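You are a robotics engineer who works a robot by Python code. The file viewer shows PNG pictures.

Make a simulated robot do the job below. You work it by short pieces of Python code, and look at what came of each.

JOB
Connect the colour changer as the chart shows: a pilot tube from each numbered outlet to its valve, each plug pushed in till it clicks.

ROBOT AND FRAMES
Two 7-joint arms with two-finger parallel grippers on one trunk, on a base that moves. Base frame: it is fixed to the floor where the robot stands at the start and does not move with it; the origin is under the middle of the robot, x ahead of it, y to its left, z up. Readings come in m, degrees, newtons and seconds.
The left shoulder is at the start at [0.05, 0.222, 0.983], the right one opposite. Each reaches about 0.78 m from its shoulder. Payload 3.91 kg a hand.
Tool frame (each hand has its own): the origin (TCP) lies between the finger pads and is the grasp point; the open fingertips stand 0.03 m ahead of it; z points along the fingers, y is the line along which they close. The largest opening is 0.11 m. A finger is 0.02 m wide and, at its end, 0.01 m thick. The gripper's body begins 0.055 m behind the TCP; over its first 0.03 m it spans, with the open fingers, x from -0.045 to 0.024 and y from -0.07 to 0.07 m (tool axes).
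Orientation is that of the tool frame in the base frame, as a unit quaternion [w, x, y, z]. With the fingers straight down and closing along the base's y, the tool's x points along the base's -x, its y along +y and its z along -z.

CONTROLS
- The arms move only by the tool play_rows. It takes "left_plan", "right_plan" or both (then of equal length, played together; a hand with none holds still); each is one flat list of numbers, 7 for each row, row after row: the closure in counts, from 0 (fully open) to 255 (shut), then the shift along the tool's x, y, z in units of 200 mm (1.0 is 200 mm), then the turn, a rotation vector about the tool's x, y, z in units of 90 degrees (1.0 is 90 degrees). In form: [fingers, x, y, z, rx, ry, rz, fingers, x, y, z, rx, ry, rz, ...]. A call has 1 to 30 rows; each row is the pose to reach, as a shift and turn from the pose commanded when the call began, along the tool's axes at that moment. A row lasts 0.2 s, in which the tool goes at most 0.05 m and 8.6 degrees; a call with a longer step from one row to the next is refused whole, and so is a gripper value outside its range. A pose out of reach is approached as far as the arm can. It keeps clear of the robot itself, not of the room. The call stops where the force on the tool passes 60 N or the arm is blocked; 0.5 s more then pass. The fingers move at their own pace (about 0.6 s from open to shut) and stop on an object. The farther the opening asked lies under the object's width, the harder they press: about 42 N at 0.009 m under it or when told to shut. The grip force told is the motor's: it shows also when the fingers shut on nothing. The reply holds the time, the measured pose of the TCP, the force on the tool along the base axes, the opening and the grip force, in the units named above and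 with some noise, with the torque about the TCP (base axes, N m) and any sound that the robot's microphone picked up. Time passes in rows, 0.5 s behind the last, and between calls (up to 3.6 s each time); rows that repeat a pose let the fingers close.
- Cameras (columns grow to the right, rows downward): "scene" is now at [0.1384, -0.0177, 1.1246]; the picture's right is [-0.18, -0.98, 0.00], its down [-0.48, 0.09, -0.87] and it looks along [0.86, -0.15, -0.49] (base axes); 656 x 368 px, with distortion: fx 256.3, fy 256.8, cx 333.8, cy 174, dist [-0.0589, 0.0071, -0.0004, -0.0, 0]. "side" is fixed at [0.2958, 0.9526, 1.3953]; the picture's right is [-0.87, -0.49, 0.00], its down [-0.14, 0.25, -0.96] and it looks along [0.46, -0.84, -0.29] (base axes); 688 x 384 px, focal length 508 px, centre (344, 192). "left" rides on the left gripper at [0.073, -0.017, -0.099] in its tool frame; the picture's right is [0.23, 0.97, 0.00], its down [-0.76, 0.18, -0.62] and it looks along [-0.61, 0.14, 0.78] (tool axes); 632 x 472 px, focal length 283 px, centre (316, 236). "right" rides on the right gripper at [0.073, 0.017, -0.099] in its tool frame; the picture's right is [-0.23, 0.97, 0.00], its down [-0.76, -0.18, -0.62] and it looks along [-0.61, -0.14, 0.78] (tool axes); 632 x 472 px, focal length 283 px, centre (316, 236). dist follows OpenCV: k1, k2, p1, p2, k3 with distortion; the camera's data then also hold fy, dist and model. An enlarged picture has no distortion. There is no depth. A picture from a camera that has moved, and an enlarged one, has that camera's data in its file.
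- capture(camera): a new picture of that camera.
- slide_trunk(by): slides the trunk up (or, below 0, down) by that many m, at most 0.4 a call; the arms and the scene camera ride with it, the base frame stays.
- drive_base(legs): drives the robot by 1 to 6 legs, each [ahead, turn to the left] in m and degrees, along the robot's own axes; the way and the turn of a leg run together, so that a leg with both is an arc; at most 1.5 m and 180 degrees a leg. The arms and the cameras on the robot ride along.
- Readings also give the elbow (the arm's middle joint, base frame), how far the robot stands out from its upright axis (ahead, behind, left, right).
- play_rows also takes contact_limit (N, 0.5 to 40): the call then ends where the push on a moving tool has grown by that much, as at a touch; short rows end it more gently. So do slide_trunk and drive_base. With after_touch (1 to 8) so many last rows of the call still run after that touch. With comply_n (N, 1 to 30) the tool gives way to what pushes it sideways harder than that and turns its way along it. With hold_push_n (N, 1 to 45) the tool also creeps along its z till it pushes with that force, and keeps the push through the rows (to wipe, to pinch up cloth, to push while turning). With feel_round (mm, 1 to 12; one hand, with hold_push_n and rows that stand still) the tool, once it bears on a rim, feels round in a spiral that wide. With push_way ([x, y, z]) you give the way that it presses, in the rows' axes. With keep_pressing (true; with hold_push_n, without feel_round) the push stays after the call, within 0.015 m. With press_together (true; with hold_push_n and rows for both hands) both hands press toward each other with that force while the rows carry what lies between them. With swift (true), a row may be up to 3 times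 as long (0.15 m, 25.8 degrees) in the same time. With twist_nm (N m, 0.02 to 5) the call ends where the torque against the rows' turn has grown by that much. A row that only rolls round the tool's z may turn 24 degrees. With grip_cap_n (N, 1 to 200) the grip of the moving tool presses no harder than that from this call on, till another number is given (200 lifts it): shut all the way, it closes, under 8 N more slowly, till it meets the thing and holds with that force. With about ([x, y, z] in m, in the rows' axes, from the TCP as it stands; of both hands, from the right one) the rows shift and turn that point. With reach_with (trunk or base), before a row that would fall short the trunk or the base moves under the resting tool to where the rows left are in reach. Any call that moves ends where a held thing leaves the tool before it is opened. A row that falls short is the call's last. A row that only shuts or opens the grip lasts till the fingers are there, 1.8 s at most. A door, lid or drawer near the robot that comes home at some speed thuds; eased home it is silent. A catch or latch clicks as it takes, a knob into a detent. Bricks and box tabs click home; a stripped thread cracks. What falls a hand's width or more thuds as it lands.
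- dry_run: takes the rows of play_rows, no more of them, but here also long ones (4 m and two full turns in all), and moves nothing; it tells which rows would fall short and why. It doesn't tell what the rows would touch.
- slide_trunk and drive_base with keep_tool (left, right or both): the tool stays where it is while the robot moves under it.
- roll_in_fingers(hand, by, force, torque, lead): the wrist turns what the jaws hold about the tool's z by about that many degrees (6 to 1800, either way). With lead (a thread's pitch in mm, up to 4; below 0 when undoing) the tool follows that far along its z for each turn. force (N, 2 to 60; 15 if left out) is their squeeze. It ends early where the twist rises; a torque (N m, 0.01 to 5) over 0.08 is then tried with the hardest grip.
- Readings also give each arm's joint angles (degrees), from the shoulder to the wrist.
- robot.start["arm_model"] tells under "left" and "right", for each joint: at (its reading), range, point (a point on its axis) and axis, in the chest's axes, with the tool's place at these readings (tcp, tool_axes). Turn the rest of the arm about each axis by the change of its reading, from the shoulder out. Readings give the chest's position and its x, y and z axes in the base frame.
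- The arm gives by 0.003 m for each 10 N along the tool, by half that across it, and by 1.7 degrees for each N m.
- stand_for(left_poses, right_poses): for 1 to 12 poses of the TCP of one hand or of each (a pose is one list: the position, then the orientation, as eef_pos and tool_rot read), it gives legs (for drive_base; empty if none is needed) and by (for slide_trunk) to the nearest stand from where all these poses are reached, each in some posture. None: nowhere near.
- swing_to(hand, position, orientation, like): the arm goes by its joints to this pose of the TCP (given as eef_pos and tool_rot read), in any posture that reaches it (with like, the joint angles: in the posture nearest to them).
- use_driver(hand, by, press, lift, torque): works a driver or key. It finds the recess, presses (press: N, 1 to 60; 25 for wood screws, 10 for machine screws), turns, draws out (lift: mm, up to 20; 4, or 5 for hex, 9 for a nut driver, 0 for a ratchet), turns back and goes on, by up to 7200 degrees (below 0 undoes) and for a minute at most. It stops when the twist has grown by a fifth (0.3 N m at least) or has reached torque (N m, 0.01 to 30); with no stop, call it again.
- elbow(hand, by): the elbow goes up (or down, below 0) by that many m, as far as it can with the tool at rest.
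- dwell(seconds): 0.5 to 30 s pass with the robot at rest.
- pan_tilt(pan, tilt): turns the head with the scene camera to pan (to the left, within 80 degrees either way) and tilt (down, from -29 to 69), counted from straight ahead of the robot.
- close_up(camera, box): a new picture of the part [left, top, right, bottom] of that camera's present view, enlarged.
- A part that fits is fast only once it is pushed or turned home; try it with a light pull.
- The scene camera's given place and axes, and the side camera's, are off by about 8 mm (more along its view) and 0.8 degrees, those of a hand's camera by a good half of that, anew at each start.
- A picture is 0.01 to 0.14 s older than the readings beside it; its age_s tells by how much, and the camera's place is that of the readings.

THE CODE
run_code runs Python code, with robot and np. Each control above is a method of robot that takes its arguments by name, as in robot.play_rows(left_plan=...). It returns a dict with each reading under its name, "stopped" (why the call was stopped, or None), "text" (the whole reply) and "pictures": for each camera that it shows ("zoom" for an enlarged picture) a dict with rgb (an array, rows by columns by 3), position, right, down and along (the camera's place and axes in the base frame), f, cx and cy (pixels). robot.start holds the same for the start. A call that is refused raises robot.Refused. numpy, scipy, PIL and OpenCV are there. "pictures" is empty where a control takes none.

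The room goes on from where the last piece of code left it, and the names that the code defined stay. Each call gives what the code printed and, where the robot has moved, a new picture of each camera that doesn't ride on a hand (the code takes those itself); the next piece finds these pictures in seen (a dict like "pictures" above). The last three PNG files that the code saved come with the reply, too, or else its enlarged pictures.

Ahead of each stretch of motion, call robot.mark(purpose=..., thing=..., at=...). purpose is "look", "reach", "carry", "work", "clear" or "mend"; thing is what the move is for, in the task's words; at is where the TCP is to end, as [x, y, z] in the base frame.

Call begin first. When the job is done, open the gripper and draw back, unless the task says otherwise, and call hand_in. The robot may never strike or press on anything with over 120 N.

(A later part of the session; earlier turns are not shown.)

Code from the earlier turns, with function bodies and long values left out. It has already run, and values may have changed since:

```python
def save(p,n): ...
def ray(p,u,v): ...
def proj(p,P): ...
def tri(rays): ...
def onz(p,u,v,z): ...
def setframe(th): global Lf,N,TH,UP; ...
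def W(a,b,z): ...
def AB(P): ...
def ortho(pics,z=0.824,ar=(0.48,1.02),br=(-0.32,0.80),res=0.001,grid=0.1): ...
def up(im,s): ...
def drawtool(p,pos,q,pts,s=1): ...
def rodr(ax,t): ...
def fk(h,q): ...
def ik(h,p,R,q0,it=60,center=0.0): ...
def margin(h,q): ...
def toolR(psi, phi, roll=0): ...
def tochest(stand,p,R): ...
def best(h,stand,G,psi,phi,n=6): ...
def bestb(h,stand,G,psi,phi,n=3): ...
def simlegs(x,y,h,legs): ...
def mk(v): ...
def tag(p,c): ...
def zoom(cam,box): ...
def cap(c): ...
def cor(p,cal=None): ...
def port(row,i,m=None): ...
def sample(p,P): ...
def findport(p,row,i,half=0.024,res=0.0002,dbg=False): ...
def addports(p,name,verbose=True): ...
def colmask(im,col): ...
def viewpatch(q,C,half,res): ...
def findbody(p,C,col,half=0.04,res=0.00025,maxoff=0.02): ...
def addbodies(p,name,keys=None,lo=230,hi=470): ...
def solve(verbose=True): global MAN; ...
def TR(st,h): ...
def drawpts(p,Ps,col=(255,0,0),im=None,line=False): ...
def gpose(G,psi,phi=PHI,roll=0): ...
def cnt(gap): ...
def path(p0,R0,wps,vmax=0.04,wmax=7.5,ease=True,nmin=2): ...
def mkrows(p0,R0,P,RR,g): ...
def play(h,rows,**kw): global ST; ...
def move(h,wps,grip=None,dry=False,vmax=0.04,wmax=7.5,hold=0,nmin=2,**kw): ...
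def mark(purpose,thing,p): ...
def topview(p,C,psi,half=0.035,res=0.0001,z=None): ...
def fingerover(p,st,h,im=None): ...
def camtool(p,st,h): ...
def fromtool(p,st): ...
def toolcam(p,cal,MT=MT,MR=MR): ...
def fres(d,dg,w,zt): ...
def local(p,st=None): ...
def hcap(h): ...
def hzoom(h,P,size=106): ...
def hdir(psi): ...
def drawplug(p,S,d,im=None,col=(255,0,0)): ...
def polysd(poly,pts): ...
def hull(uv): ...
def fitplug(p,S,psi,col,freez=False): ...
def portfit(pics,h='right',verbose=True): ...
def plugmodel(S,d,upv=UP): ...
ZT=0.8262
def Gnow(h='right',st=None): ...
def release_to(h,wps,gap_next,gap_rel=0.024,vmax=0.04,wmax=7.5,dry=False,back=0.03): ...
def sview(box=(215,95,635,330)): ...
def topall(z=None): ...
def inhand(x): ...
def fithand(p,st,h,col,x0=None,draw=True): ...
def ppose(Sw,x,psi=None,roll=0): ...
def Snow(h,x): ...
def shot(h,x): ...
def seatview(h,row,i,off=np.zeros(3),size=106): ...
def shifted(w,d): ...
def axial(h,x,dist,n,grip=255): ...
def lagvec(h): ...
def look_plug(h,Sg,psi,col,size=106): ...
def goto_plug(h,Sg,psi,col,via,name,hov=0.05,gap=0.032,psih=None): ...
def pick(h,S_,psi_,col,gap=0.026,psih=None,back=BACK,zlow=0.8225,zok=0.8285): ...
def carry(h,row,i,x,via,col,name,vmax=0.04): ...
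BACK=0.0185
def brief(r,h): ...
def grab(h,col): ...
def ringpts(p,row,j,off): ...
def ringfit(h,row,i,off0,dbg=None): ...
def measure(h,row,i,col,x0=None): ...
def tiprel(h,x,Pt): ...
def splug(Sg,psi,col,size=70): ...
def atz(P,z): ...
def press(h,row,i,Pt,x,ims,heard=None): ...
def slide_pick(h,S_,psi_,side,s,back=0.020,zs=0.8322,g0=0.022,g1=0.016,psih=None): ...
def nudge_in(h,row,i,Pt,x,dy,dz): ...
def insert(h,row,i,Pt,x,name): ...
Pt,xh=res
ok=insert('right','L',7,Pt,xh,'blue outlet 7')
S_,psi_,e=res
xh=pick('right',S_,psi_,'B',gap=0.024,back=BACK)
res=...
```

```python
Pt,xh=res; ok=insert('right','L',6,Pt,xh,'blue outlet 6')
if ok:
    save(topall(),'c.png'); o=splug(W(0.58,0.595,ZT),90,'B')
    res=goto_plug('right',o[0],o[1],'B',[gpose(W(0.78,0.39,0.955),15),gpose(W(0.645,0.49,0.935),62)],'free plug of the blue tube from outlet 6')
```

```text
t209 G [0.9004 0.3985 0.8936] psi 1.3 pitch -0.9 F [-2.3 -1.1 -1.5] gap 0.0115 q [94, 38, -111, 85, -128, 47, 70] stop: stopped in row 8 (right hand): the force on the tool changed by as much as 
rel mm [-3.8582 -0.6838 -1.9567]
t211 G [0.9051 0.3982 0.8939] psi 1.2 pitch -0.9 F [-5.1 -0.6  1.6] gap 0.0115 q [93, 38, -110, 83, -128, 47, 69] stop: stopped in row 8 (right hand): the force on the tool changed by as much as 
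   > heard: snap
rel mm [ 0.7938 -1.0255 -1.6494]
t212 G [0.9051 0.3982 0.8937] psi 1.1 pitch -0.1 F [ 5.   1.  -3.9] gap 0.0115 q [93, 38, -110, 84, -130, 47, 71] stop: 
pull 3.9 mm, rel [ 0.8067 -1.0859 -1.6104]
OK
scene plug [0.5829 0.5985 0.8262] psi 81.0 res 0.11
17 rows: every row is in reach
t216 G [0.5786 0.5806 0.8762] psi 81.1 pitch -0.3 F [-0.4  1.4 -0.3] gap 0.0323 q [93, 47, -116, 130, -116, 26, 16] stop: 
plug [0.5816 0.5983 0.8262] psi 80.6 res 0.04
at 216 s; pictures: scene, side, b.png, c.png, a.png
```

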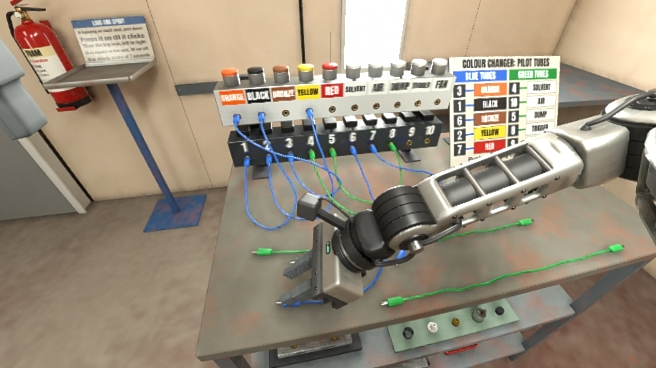

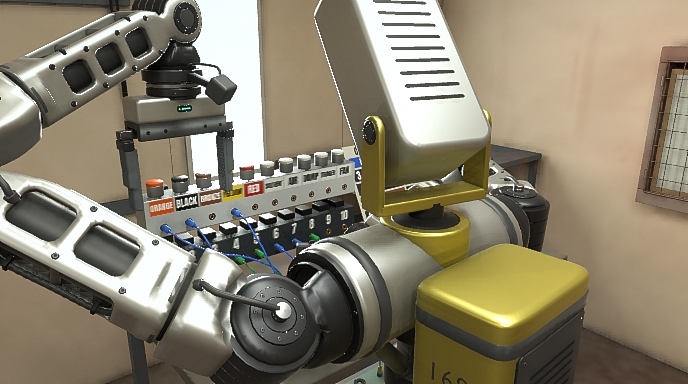

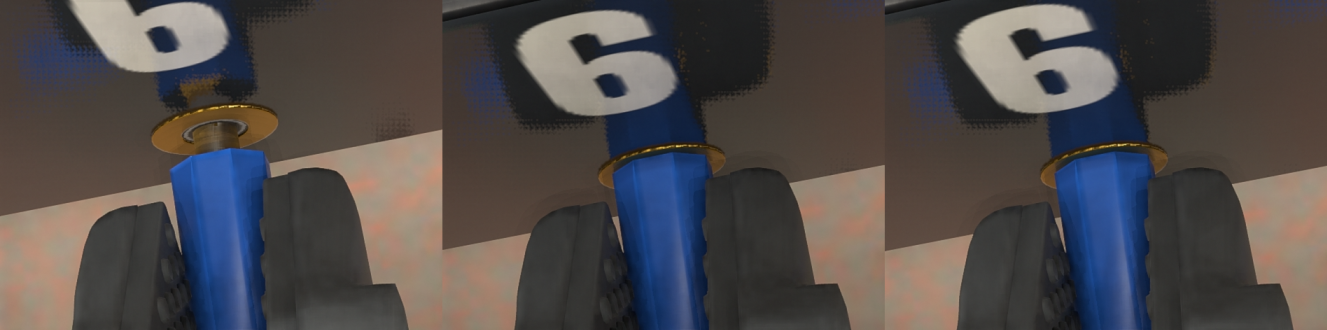

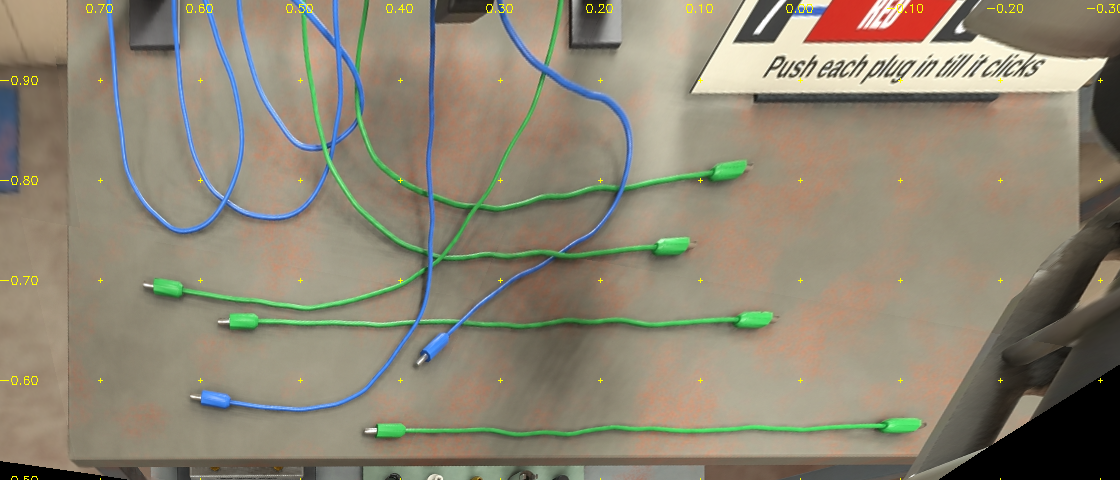

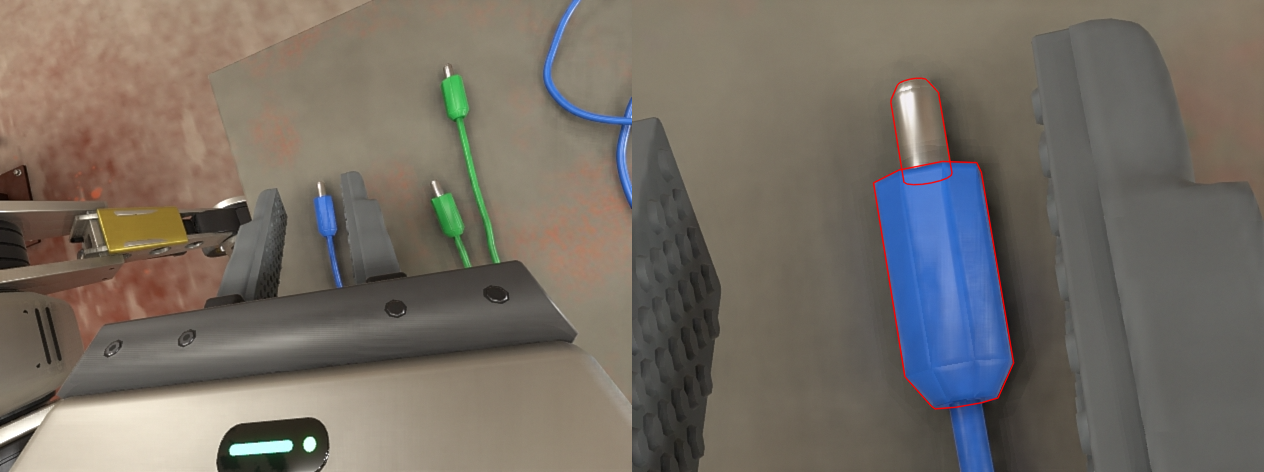

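```python
S_,psi_,e=res
xh=pick('right',S_,psi_,'B',gap=0.026,back=BACK)
if xh is not None:
    G0=Gnow(); res=carry('right','U',3,xh,[gpose(G0+0.055*UP+0.01*N,75),gpose(W(0.69,0.565,1.0),35),gpose(W(0.815,0.561,1.028),5)],'B','blue tube from outlet 6 to the BRONZE valve',vmax=0.034)
```

```text
t220 G [0.5801 0.5813 0.826 ] psi 80.6 pitch 0.1 F [-0.1  0.2  1.2] gap 0.026 q [83, 46, -116, 126, -127, 24, 18] stop: stopped in row 7 (right hand): the force on the tool changed by as much as 
t220 G [0.58   0.5814 0.826 ] psi 80.6 pitch 0.1 F [-0.3 -0.2  0.6] gap 0.0114 q [83, 46, -116, 126, -127, 24, 18] stop: 
in hand: f 18.4 y -0.4 u -0.7 yaw 0.9 pitch -1.2 | tip f 30.4 y 0.1 u -1.3 | n 66 res 0.16
15 rows: every row is in reach
t224 G [0.8799 0.5586 1.0091] psi 0.0 pitch 0.4 F [ 0.2  0.1 -0.7] gap 0.0114 q [97, 18, -94, 80, -125, 72, 73] stop: 
ringfit [(1, 22), (2, 24), (3, 72), (4, 26), (5, 72)] offset mm [-0.4185 -1.1717  1.281 ] R 8.27 res 0.09
in hand: f 17.6 y -0.2 u 1.6 yaw 0.2 pitch 0.5 | tip f 29.6 y -0.1 u 1.9 | n 57 res 0.06
tip rel port mm [-13.9924  -2.226    0.7603]
at 224 s; pictures: scene, side, c.png, a.png
```

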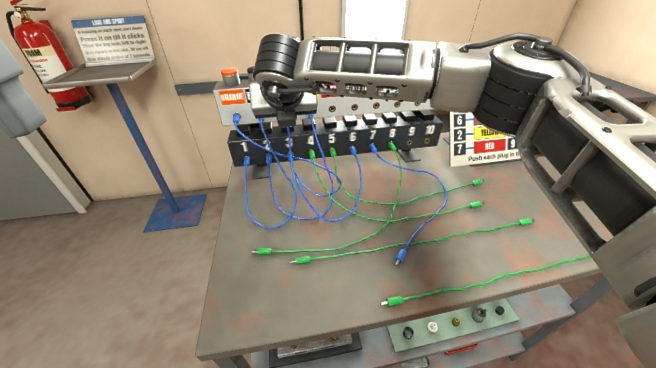

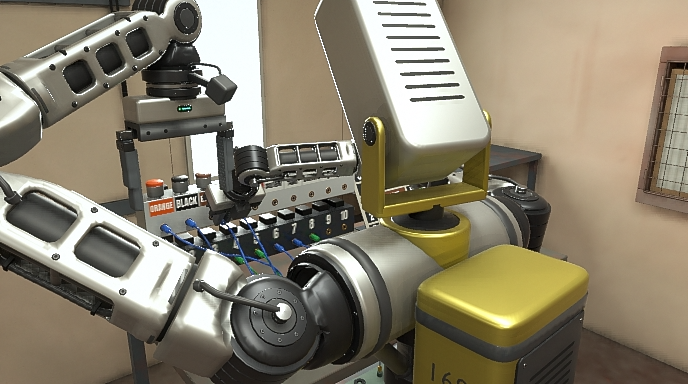

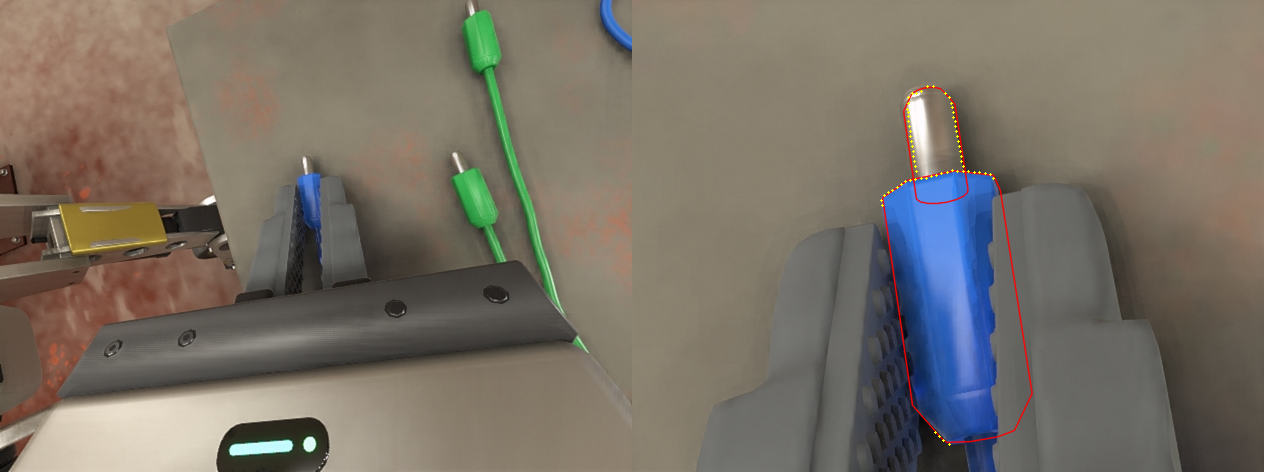

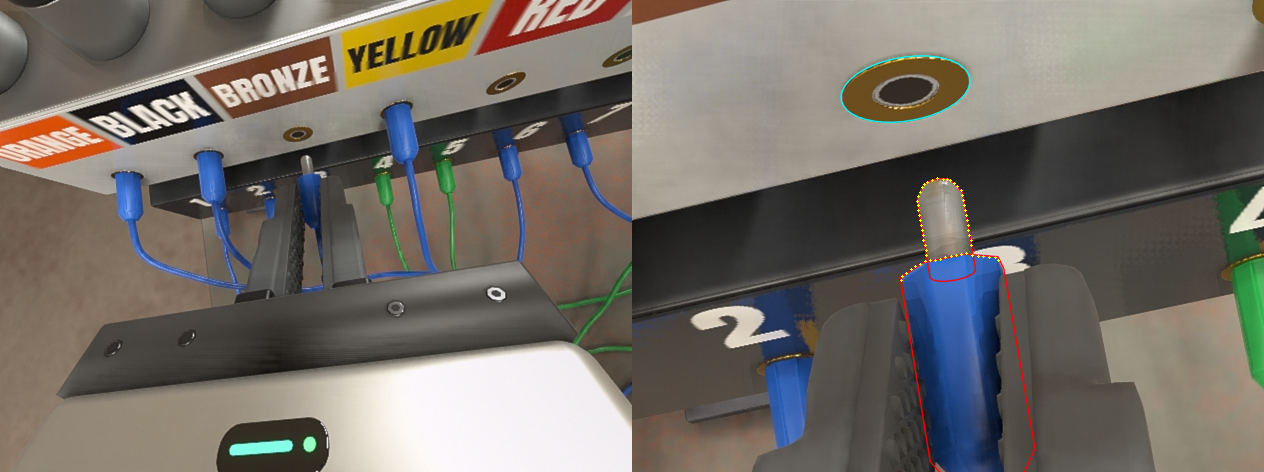

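```python
def trustu(x):
    x=x.copy(); u=0.0003+0.25*(x[2]-0.0003); x[0]+=(x[2]-u)*0.4; x[2]=u; return x
Pt,xh=res; xh=trustu(xh); ok=insert('right','U',3,Pt,xh,'BRONZE valve')
save(topall(),'c.png'); o=splug(W(0.733,0.115,ZT),-85,'G'); save(up(zoom('scene',[225,110,545,290])['rgb'],2),'a.png')
```

```text
t225 G [0.9002 0.5599 1.0101] psi 0.2 pitch -0.7 F [-6.4 -2.8 -1. ] gap 0.0114 q [97, 15, -94, 73, -123, 70, 68] stop: 
rel mm [-5.2022 -0.8591  0.1444]
t228 G [0.9053 0.5598 1.0105] psi -0.0 pitch -1.2 F [-7.6 -4.8  1.4] gap 0.0114 q [97, 14, -93, 70, -122, 70, 66] stop: stopped in row 8 (right hand): the force on the tool changed by as much as 
   > heard: snap
rel mm [-0.0699 -1.0323  0.3566]
t228 G [0.906  0.5601 1.0091] psi 0.1 pitch -0.1 F [ 2.9 -2.8  0. ] gap 0.0114 q [97, 15, -93, 72, -123, 69, 68] stop: 
pull 5.0 mm, rel [ 0.5934 -0.7028 -0.7213]
OK
scene plug [0.7343 0.1174 0.8262] psi -87.2 res 0.16
at 228 s; pictures: scene, side, b.png, c.png, a.png
```

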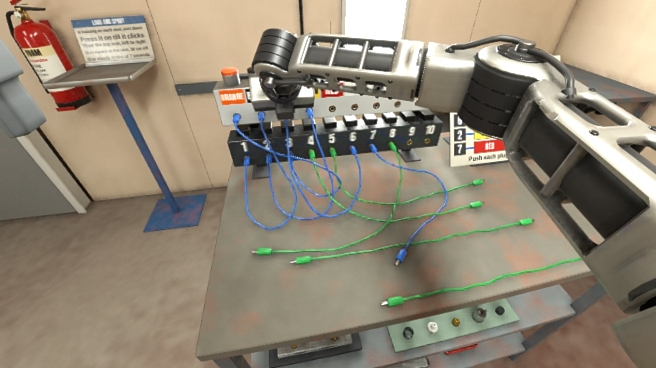

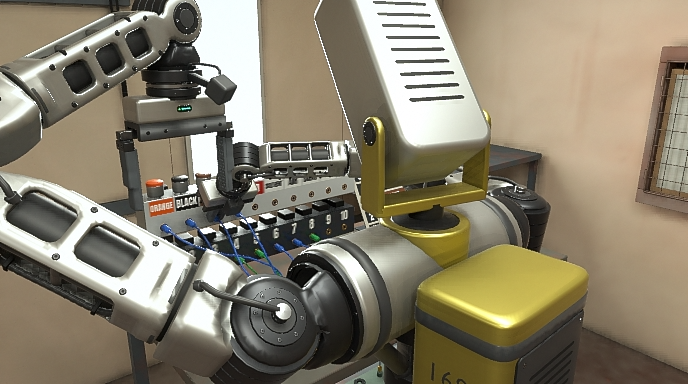

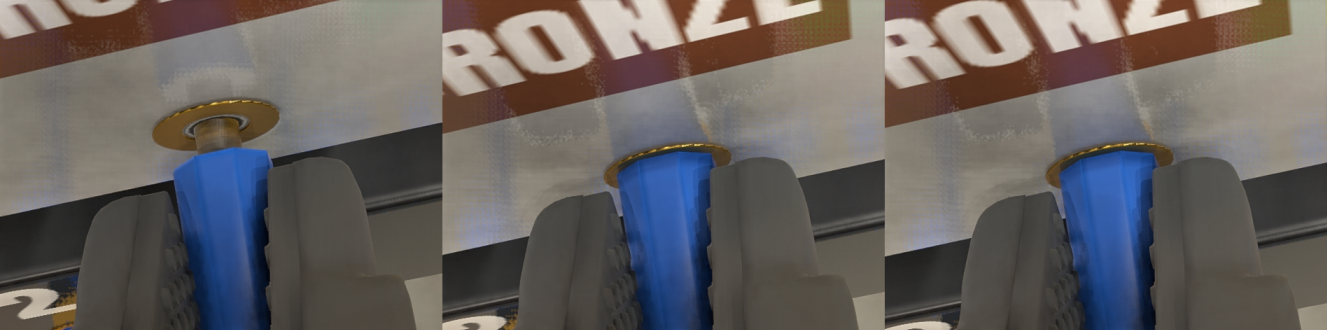

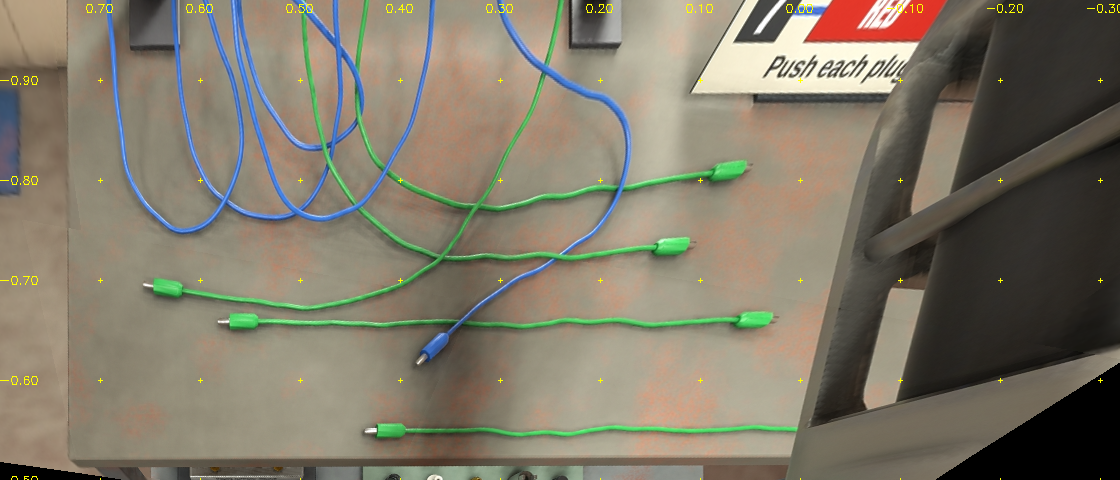

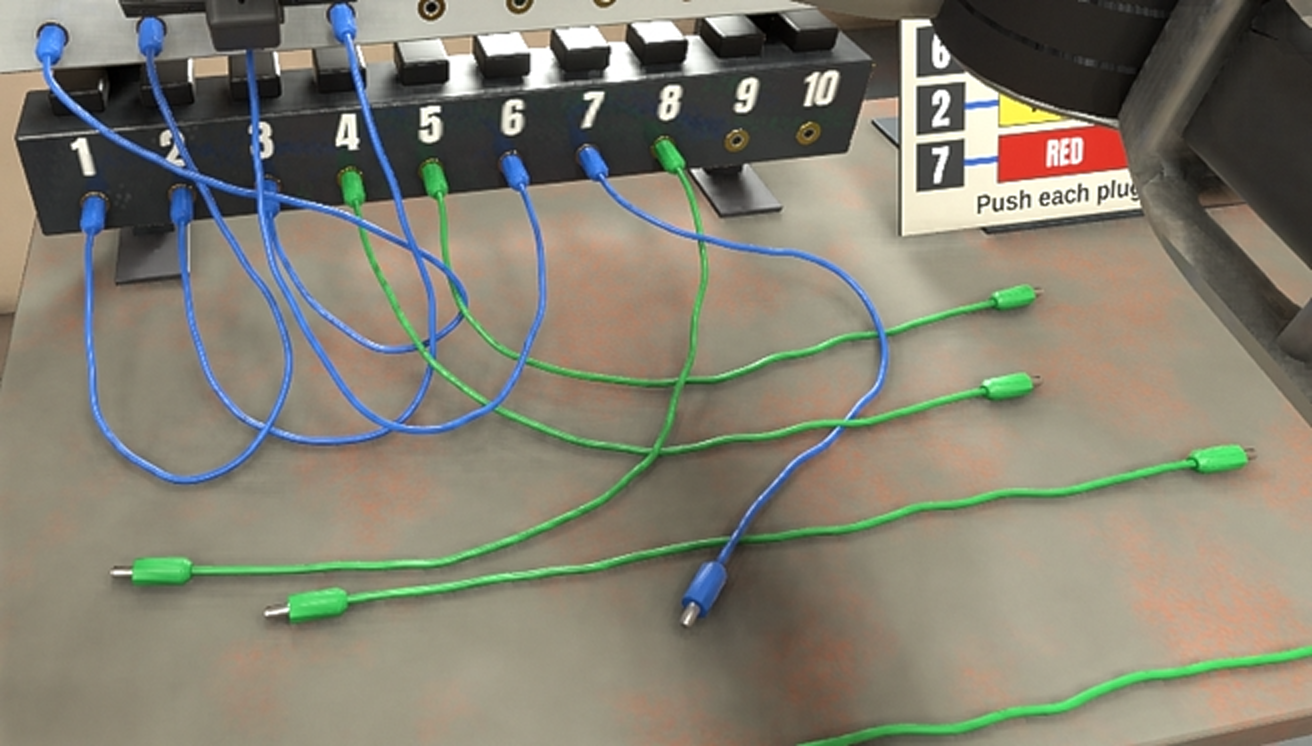

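```python
res=goto_plug('right',o[0]+W(-0.002,0.004,0),o[1],'G',[gpose(W(0.83,0.46,1.05),-12),gpose(W(0.76,0.22,0.97),-65)],'free plug of the green tube from outlet 4')
```

```text
18 rows: every row is in reach
t232 G [0.7314 0.1405 0.8785] psi -87.0 pitch 0.2 F [ 1.  -0.4 -0.1] gap 0.0322 q [87, 57, -103, 92, -128, 102, 127] stop: 
plug [0.7315 0.1209 0.8262] psi -86.6 res 0.03
at 232 s; pictures: scene, side, a.png
```

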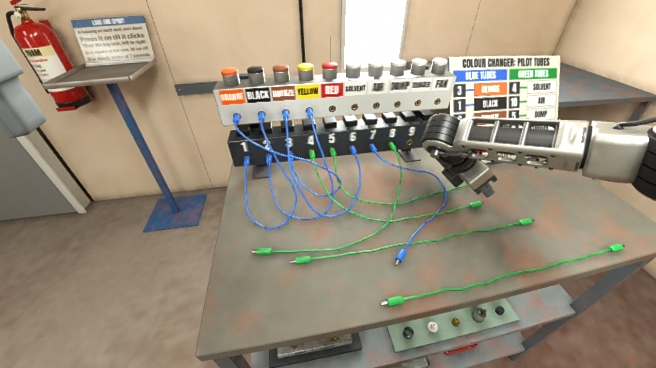

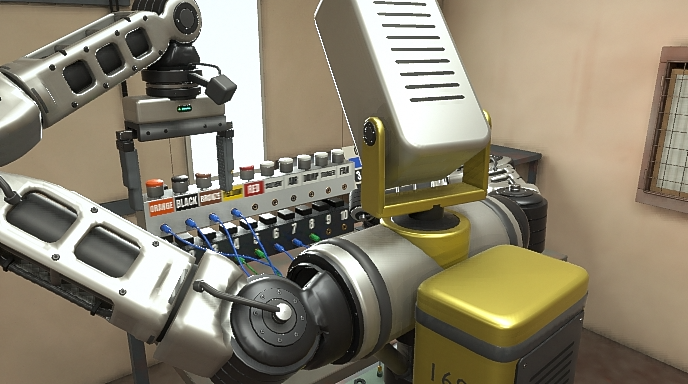

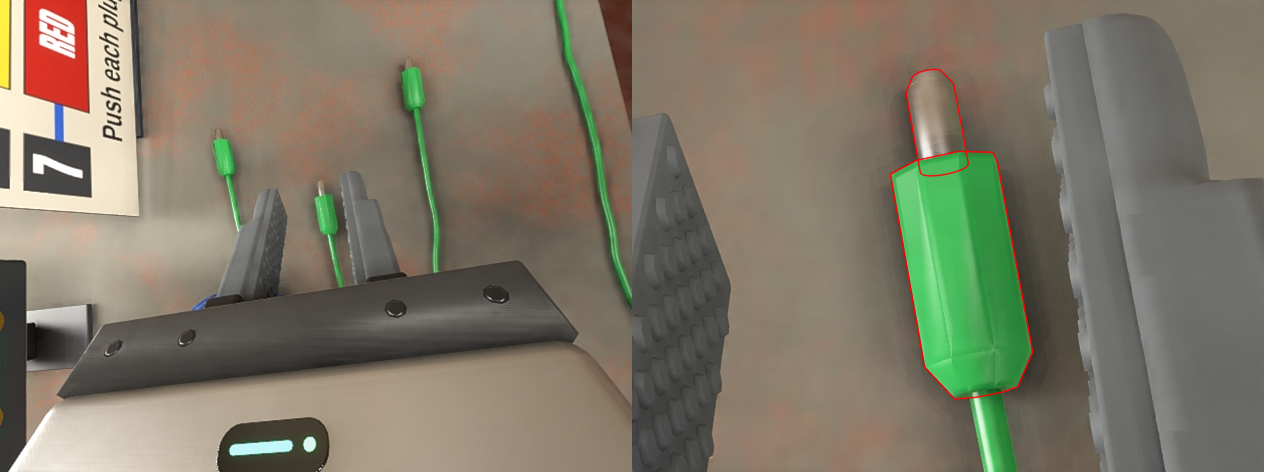

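```python
S_,psi_,e=res
xh=pick('right',S_,psi_,'G',gap=0.026,back=BACK)
if xh is not None:
    G0=Gnow(); res=carry('right','U',6,xh,[gpose(G0+0.04*UP+0.022*Lf,-84),gpose(W(0.76,0.28,0.955),-50),gpose(W(0.825,0.385,1.008),-10)],'G','green tube from outlet 4 to the SOLVENT valve',vmax=0.03)
```

```text
t235 G [0.7314 0.1396 0.8261] psi -86.4 pitch -0.1 F [-0.5 -0.2  0.8] gap 0.0263 q [80, 55, -104, 88, -130, 96, 130] stop: stopped in row 8 (right hand): the force on the tool changed by as much as 
t236 G [0.7316 0.1409 0.8265] psi -86.4 pitch -0.1 F [-0.7  0.8 -0.6] gap 0.0112 q [80, 55, -104, 88, -130, 96, 130] stop: 
in hand: f 19.1 y -0.3 u -1.1 yaw 0.3 pitch 1.2 | tip f 31.1 y -0.2 u -0.4 | n 61 res 0.05
16 rows: every row is in reach
t240 G [0.8793 0.3996 1.0092] psi -0.1 pitch -0.0 F [ 0.7 -0.5 -0.1] gap 0.0112 q [98, 44, -94, 93, -122, 65, 61] stop: 
ringfit [(4, 22), (5, 72), (6, 72), (7, 72), (8, 72)] offset mm [-0.1268 -0.6794  0.7874] R 8.22 res 0.09
in hand: f 18.1 y -0.2 u 1.4 yaw 1.1 pitch 0.9 | tip f 30.1 y 0.4 u 1.9 | n 58 res 0.05
tip rel port mm [-14.7843   0.0195   1.0276]
at 240 s; pictures: scene, side, c.png, a.png
```

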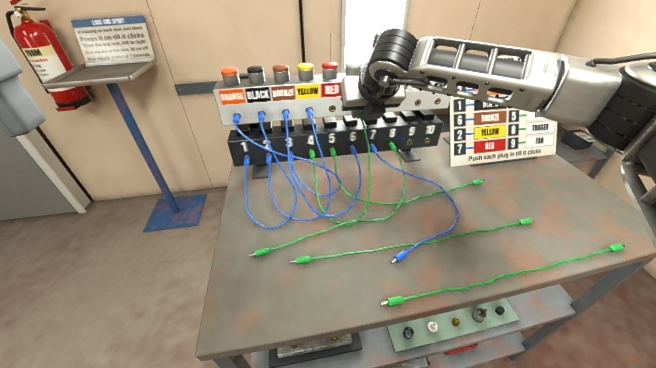

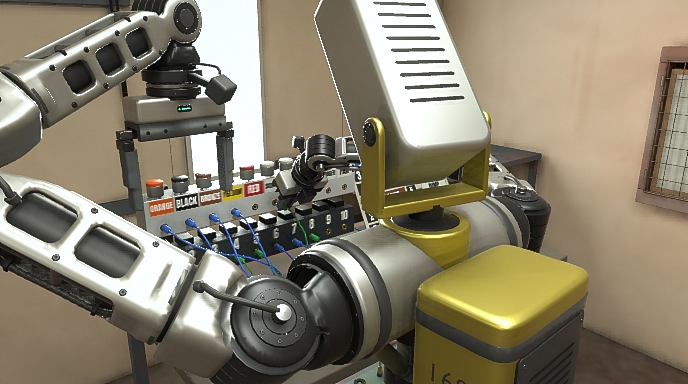

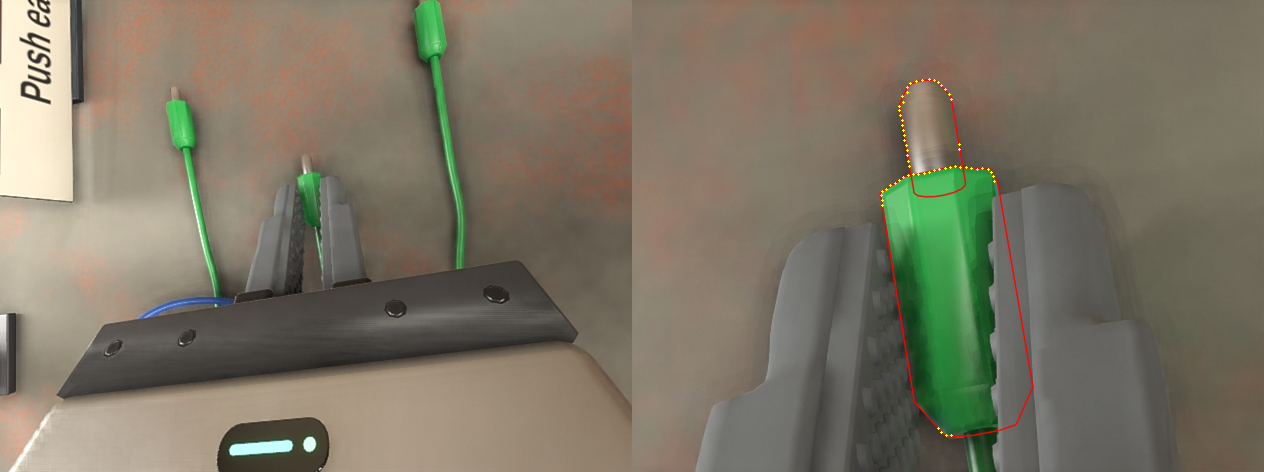

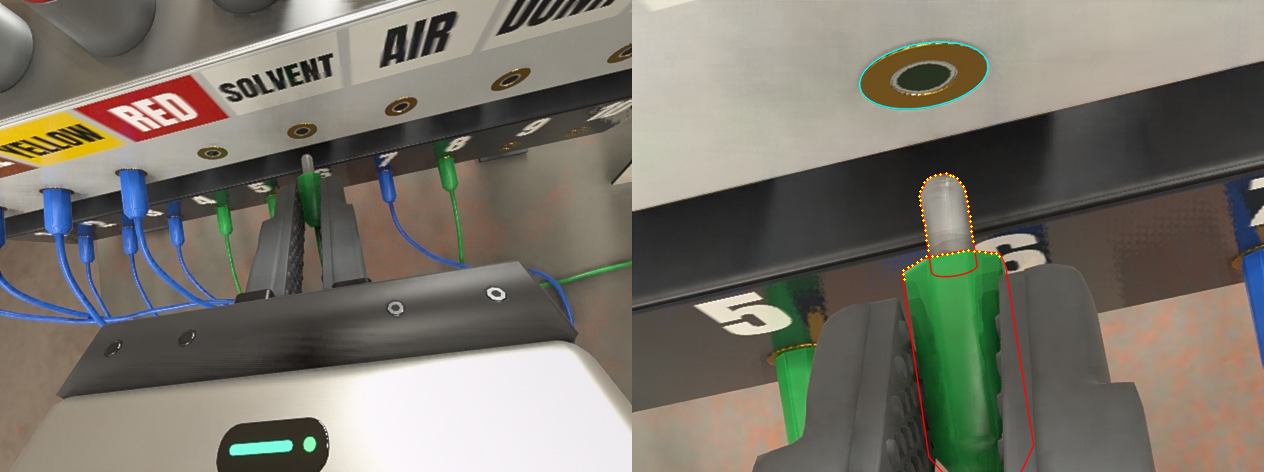

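```python
Pt,xh=res; xh=trustu(xh); ok=insert('right','U',6,Pt,xh,'SOLVENT valve')
save(topall(),'c.png'); o=splug(W(0.63,0.378,ZT),122,'B'); save(up(o[2],1.5),'a.png')
```

```text
t242 G [0.9003 0.3992 1.0095] psi 1.8 pitch -0.4 F [-2.7  0.7  0.7] gap 0.0112 q [98, 41, -94, 87, -119, 62, 56] stop: stopped in row 8 (right hand): the force on the tool changed by as much as 
rel mm [-5.2653  0.4698  0.0908]
t244 G [0.9065 0.398  1.0097] psi 1.3 pitch -0.7 F [-5.9  0.3  1.2] gap 0.0112 q [98, 40, -94, 85, -119, 62, 55] stop: stopped in row 8 (right hand): the force on the tool changed by as much as 
   > heard: snap
rel mm [ 0.9521 -0.8988  0.1856]
t245 G [0.9058 0.3994 1.0105] psi 1.3 pitch 0.2 F [ 1.8 -0.2 -0.5] gap 0.0112 q [97, 41, -94, 86, -120, 62, 56] stop: 
pull 4.2 mm, rel [0.1714 0.5256 1.2898]
OK
scene plug [0.627  0.3787 0.8262] psi 114.5 res 0.15
at 245 s; pictures: scene, side, b.png, c.png, a.png
```

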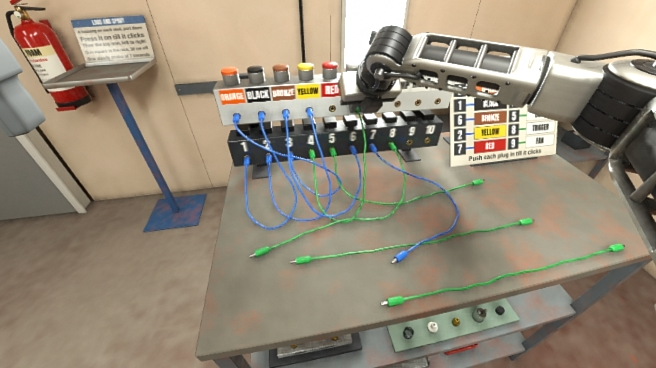

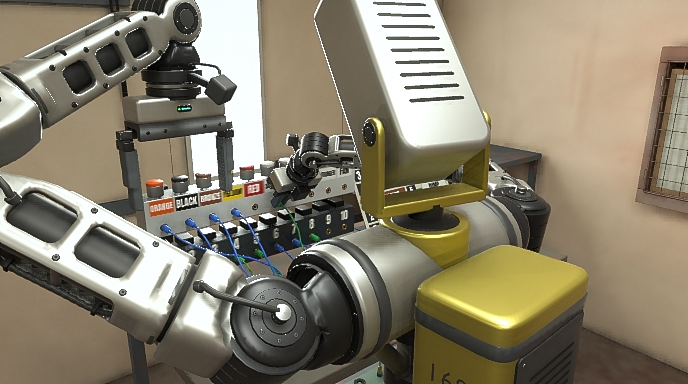

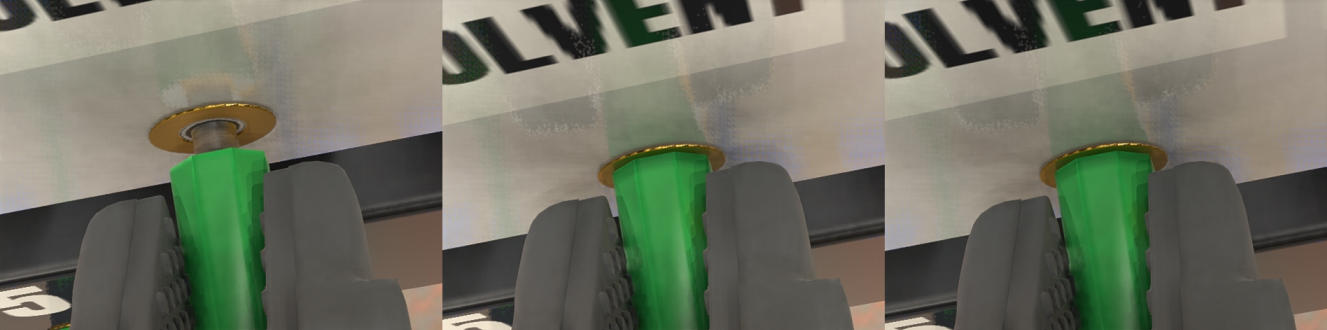

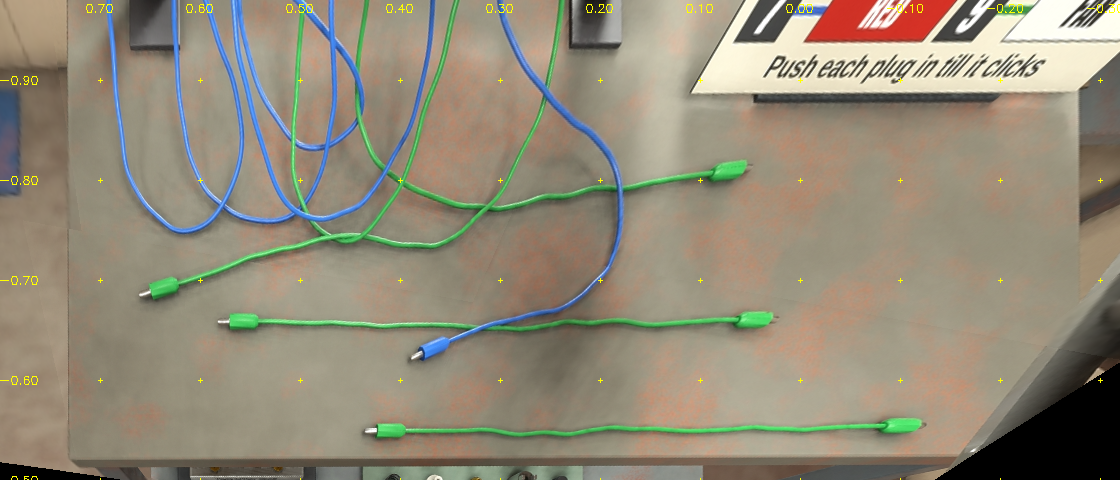

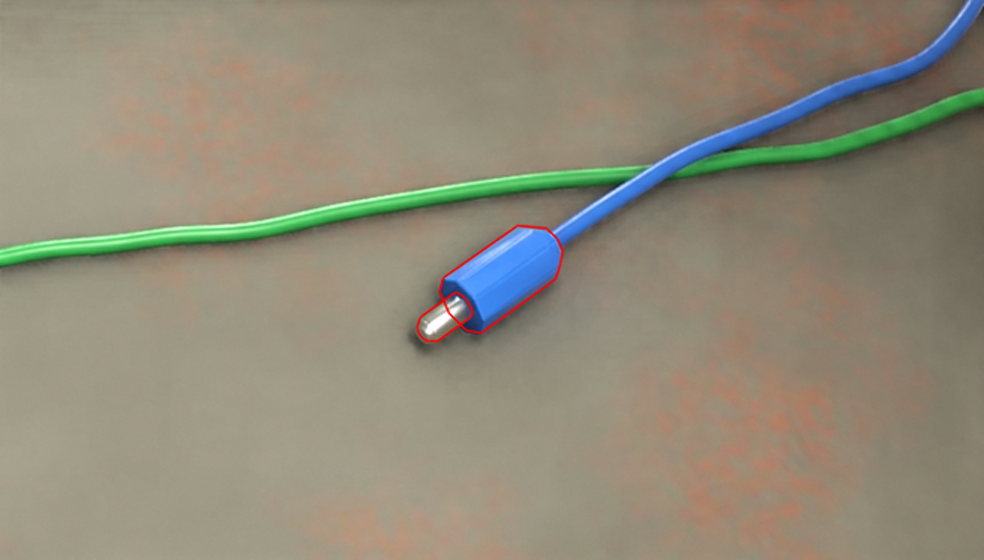

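```python
res=goto_plug('right',o[0],o[1],'B',[gpose(W(0.79,0.385,1.04),15),gpose(W(0.675,0.36,0.97),80)],'free plug of the blue tube from outlet 7',gap=0.04)
S_,psi_,e=res
save(topview(hzoom('right',S_-0.012*hdir(psi_),190),S_-BACK*hdir(psi_)-0.003*UP,psi_,half=0.035),'b.png')
```

```text
20 rows: every row is in reach
t249 G [0.634  0.3624 0.8745] psi 114.2 pitch 0.2 F [-0.2  0.1  0.2] gap 0.0404 q [78, 68, -94, 95, -48, 75, -95] stop: 
plug [0.6254 0.3823 0.8262] psi 114.2 res 0.04
at 249 s; pictures: scene, side, a.png, b.png
```

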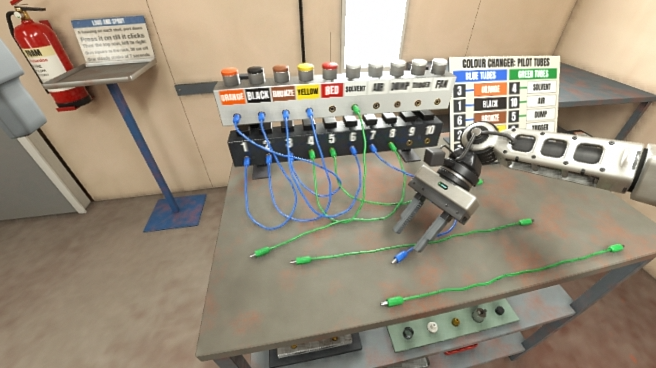

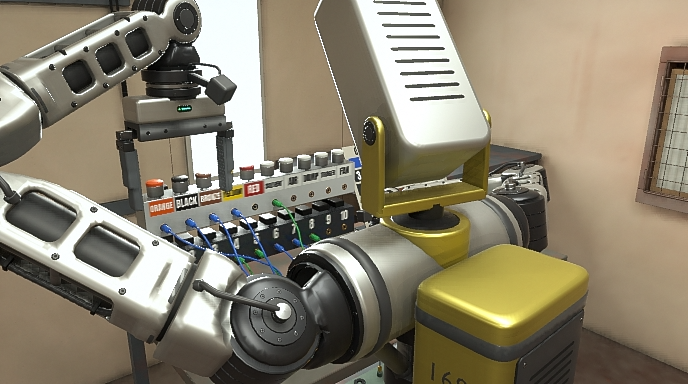

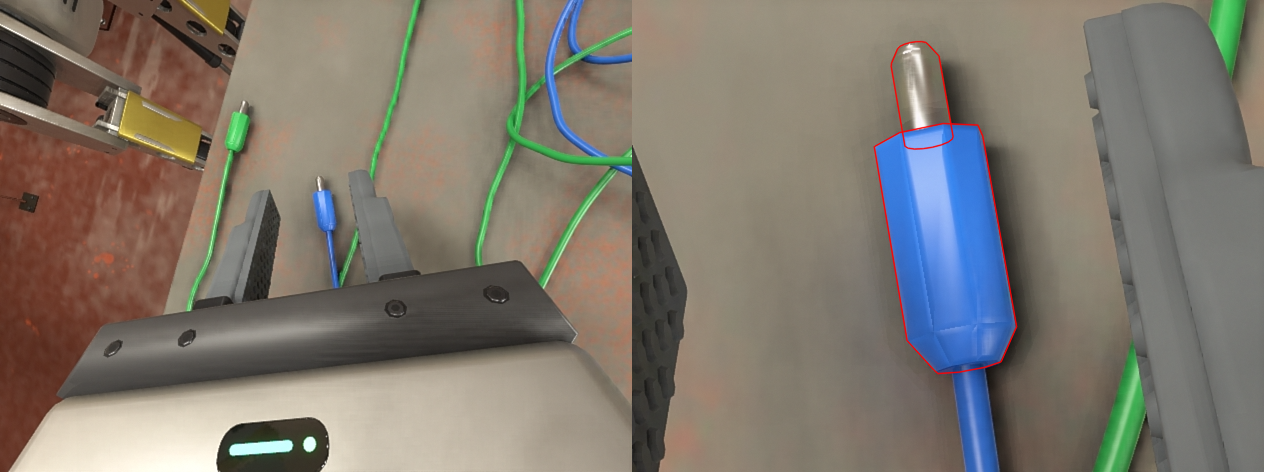

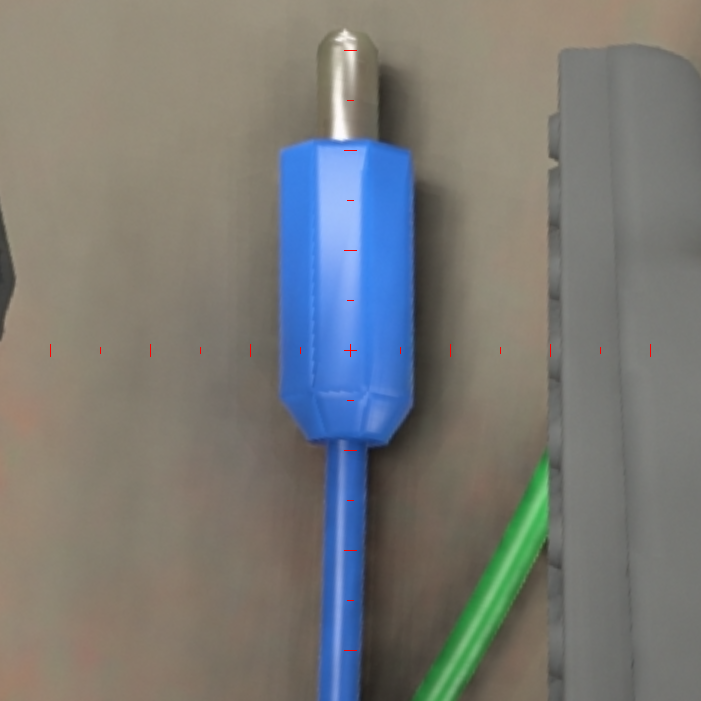

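```python
xh=pick('right',S_+0.0008*hdir(psi_+90),psi_,'B',gap=0.021,back=BACK)
if xh is not None:
    G0=Gnow(); res=carry('right','U',5,xh,[gpose(G0+0.055*UP+0.005*N,105),gpose(W(0.70,0.42,1.0),50),gpose(W(0.815,0.452,1.03),8)],'B','blue tube from outlet 7 to the RED valve',vmax=0.034)
```

```text
t252 G [0.6326 0.363  0.8261] psi 114.6 pitch -0.1 F [ 0.8 -0.2  1.5] gap 0.0212 q [73, 65, -95, 92, -50, 70, -100] stop: stopped in row 7 (right hand): the force on the tool changed by as much as 
t253 G [0.6327 0.3629 0.8261] psi 114.6 pitch -0.1 F [ 0.8 -0.7  0.3] gap 0.0116 q [73, 65, -95, 92, -50, 70, -100] stop: 
in hand: f 19.1 y -0.1 u 0.4 yaw -0.1 pitch -0.2 | tip f 31.1 y -0.2 u 0.3 | n 67 res 0.05
19 rows: every row is in reach
t257 G [0.8792 0.4545 1.0106] psi 0.2 pitch 0.0 F [-0.   0.3  0.3] gap 0.0116 q [96, 35, -92, 91, -124, 69, 65] stop: 
ringfit [(3, 22), (4, 24), (5, 72), (6, 26), (7, 72)] offset mm [-0.3338 -0.913   1.1548] R 8.28 res 0.10
in hand: f 18.7 y -0.3 u 0.9 yaw 0.1 pitch 0.7 | tip f 30.7 y -0.2 u 1.3 | n 59 res 0.01
tip rel port mm [-13.9483   1.8396   1.542 ]
at 257 s; pictures: scene, side, c.png, a.png
```

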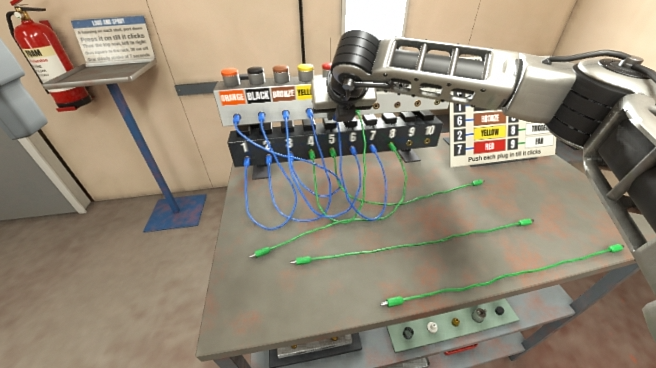

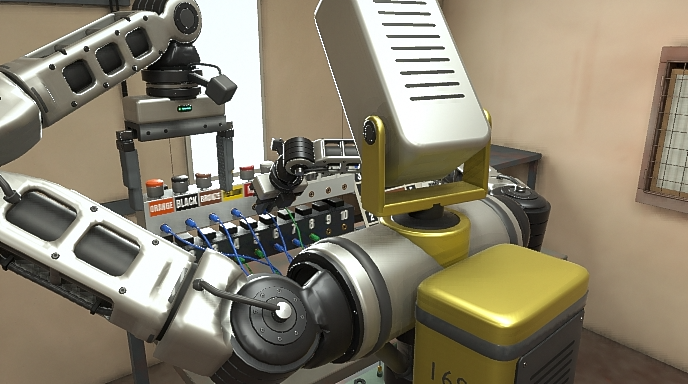

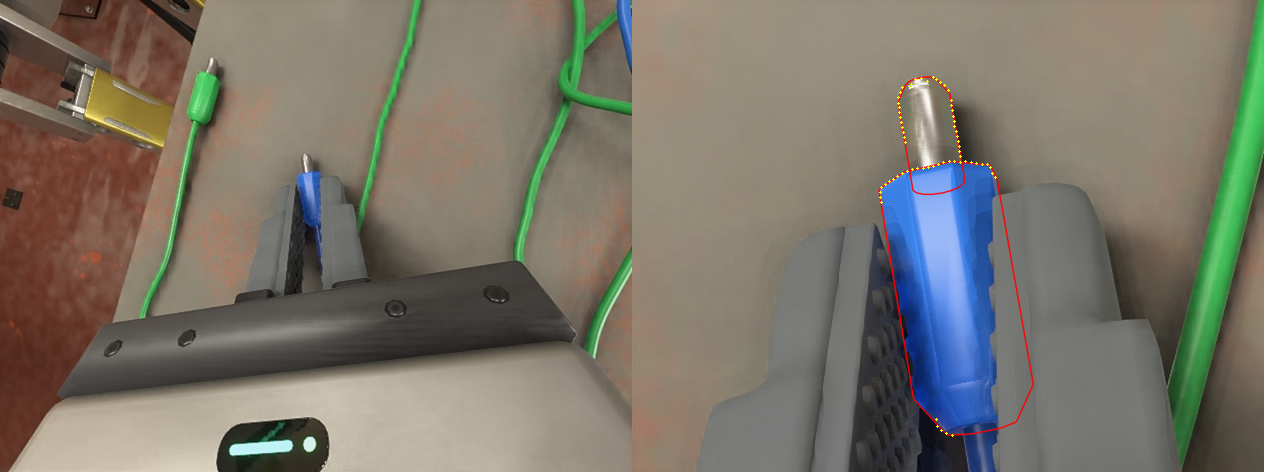

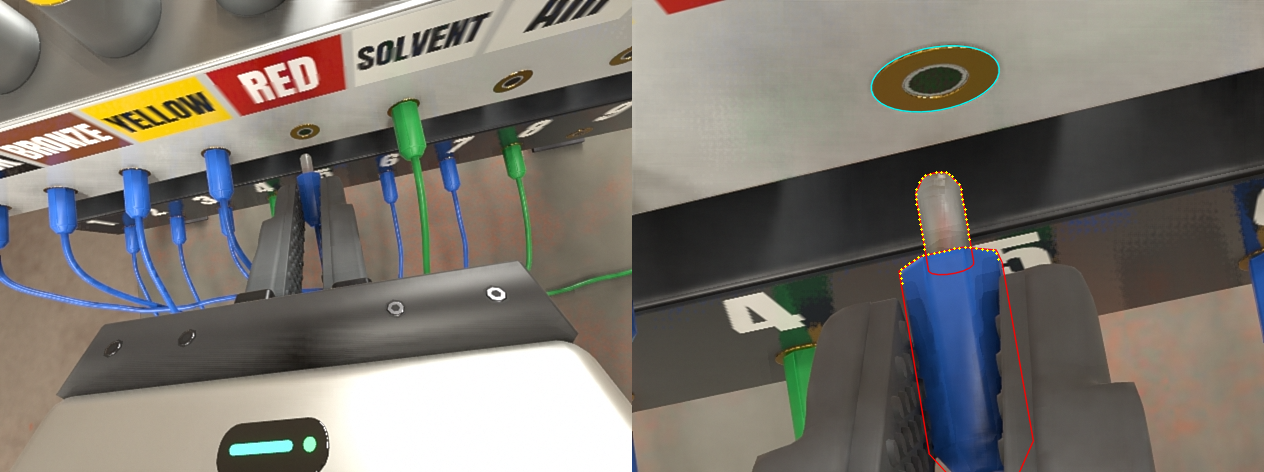

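```python
Pt,xh=res; xh=trustu(xh); ok=insert('right','U',5,Pt,xh,'RED valve')
if ok:
    save(topall(),'c.png'); o=splug(W(0.658,0.036,ZT),-88,'G')
    res=goto_plug('right',o[0]+W(-0.001,0.003,0),o[1],'G',[gpose(W(0.81,0.37,1.05),-18),gpose(W(0.70,0.14,0.96),-68)],'plug of the green pilot tube for outlet 9')
```

```text
t260 G [0.9006 0.4532 1.0094] psi 0.1 pitch -0.4 F [-3.3 -0.7  1.2] gap 0.0116 q [95, 33, -91, 84, -123, 67, 61] stop: stopped in row 8 (right hand): the force on the tool changed by as much as 
rel mm [-4.2612  0.4953 -0.5285]
t262 G [0.9063 0.4525 1.0104] psi 0.2 pitch -0.7 F [-6.2 -0.5  1.8] gap 0.0116 q [95, 32, -91, 82, -123, 67, 60] stop: stopped in row 8 (right hand): the force on the tool changed by as much as 
   > heard: snap
rel mm [ 1.5099 -0.1501  0.3559]
t262 G [0.9063 0.4525 1.0101] psi 0.3 pitch -0.1 F [ 3.6  1.3 -0.4] gap 0.0116 q [95, 33, -91, 83, -124, 67, 61] stop: 
pull 4.4 mm, rel [ 1.4669 -0.1736  0.2091]
OK
scene plug [0.6606 0.0354 0.8262] psi -90.2 res 0.14
17 rows: every row is in reach
t266 G [0.6564 0.0583 0.8735] psi -90.5 pitch -0.0 F [-0.5  0.1  0.2] gap 0.0324 q [82, 76, -99, 102, -133, 98, 124] stop: 
plug [0.6587 0.0399 0.8262] psi -90.0 res 0.05
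at 266 s; pictures: scene, side, b.png, c.png, a.png
```

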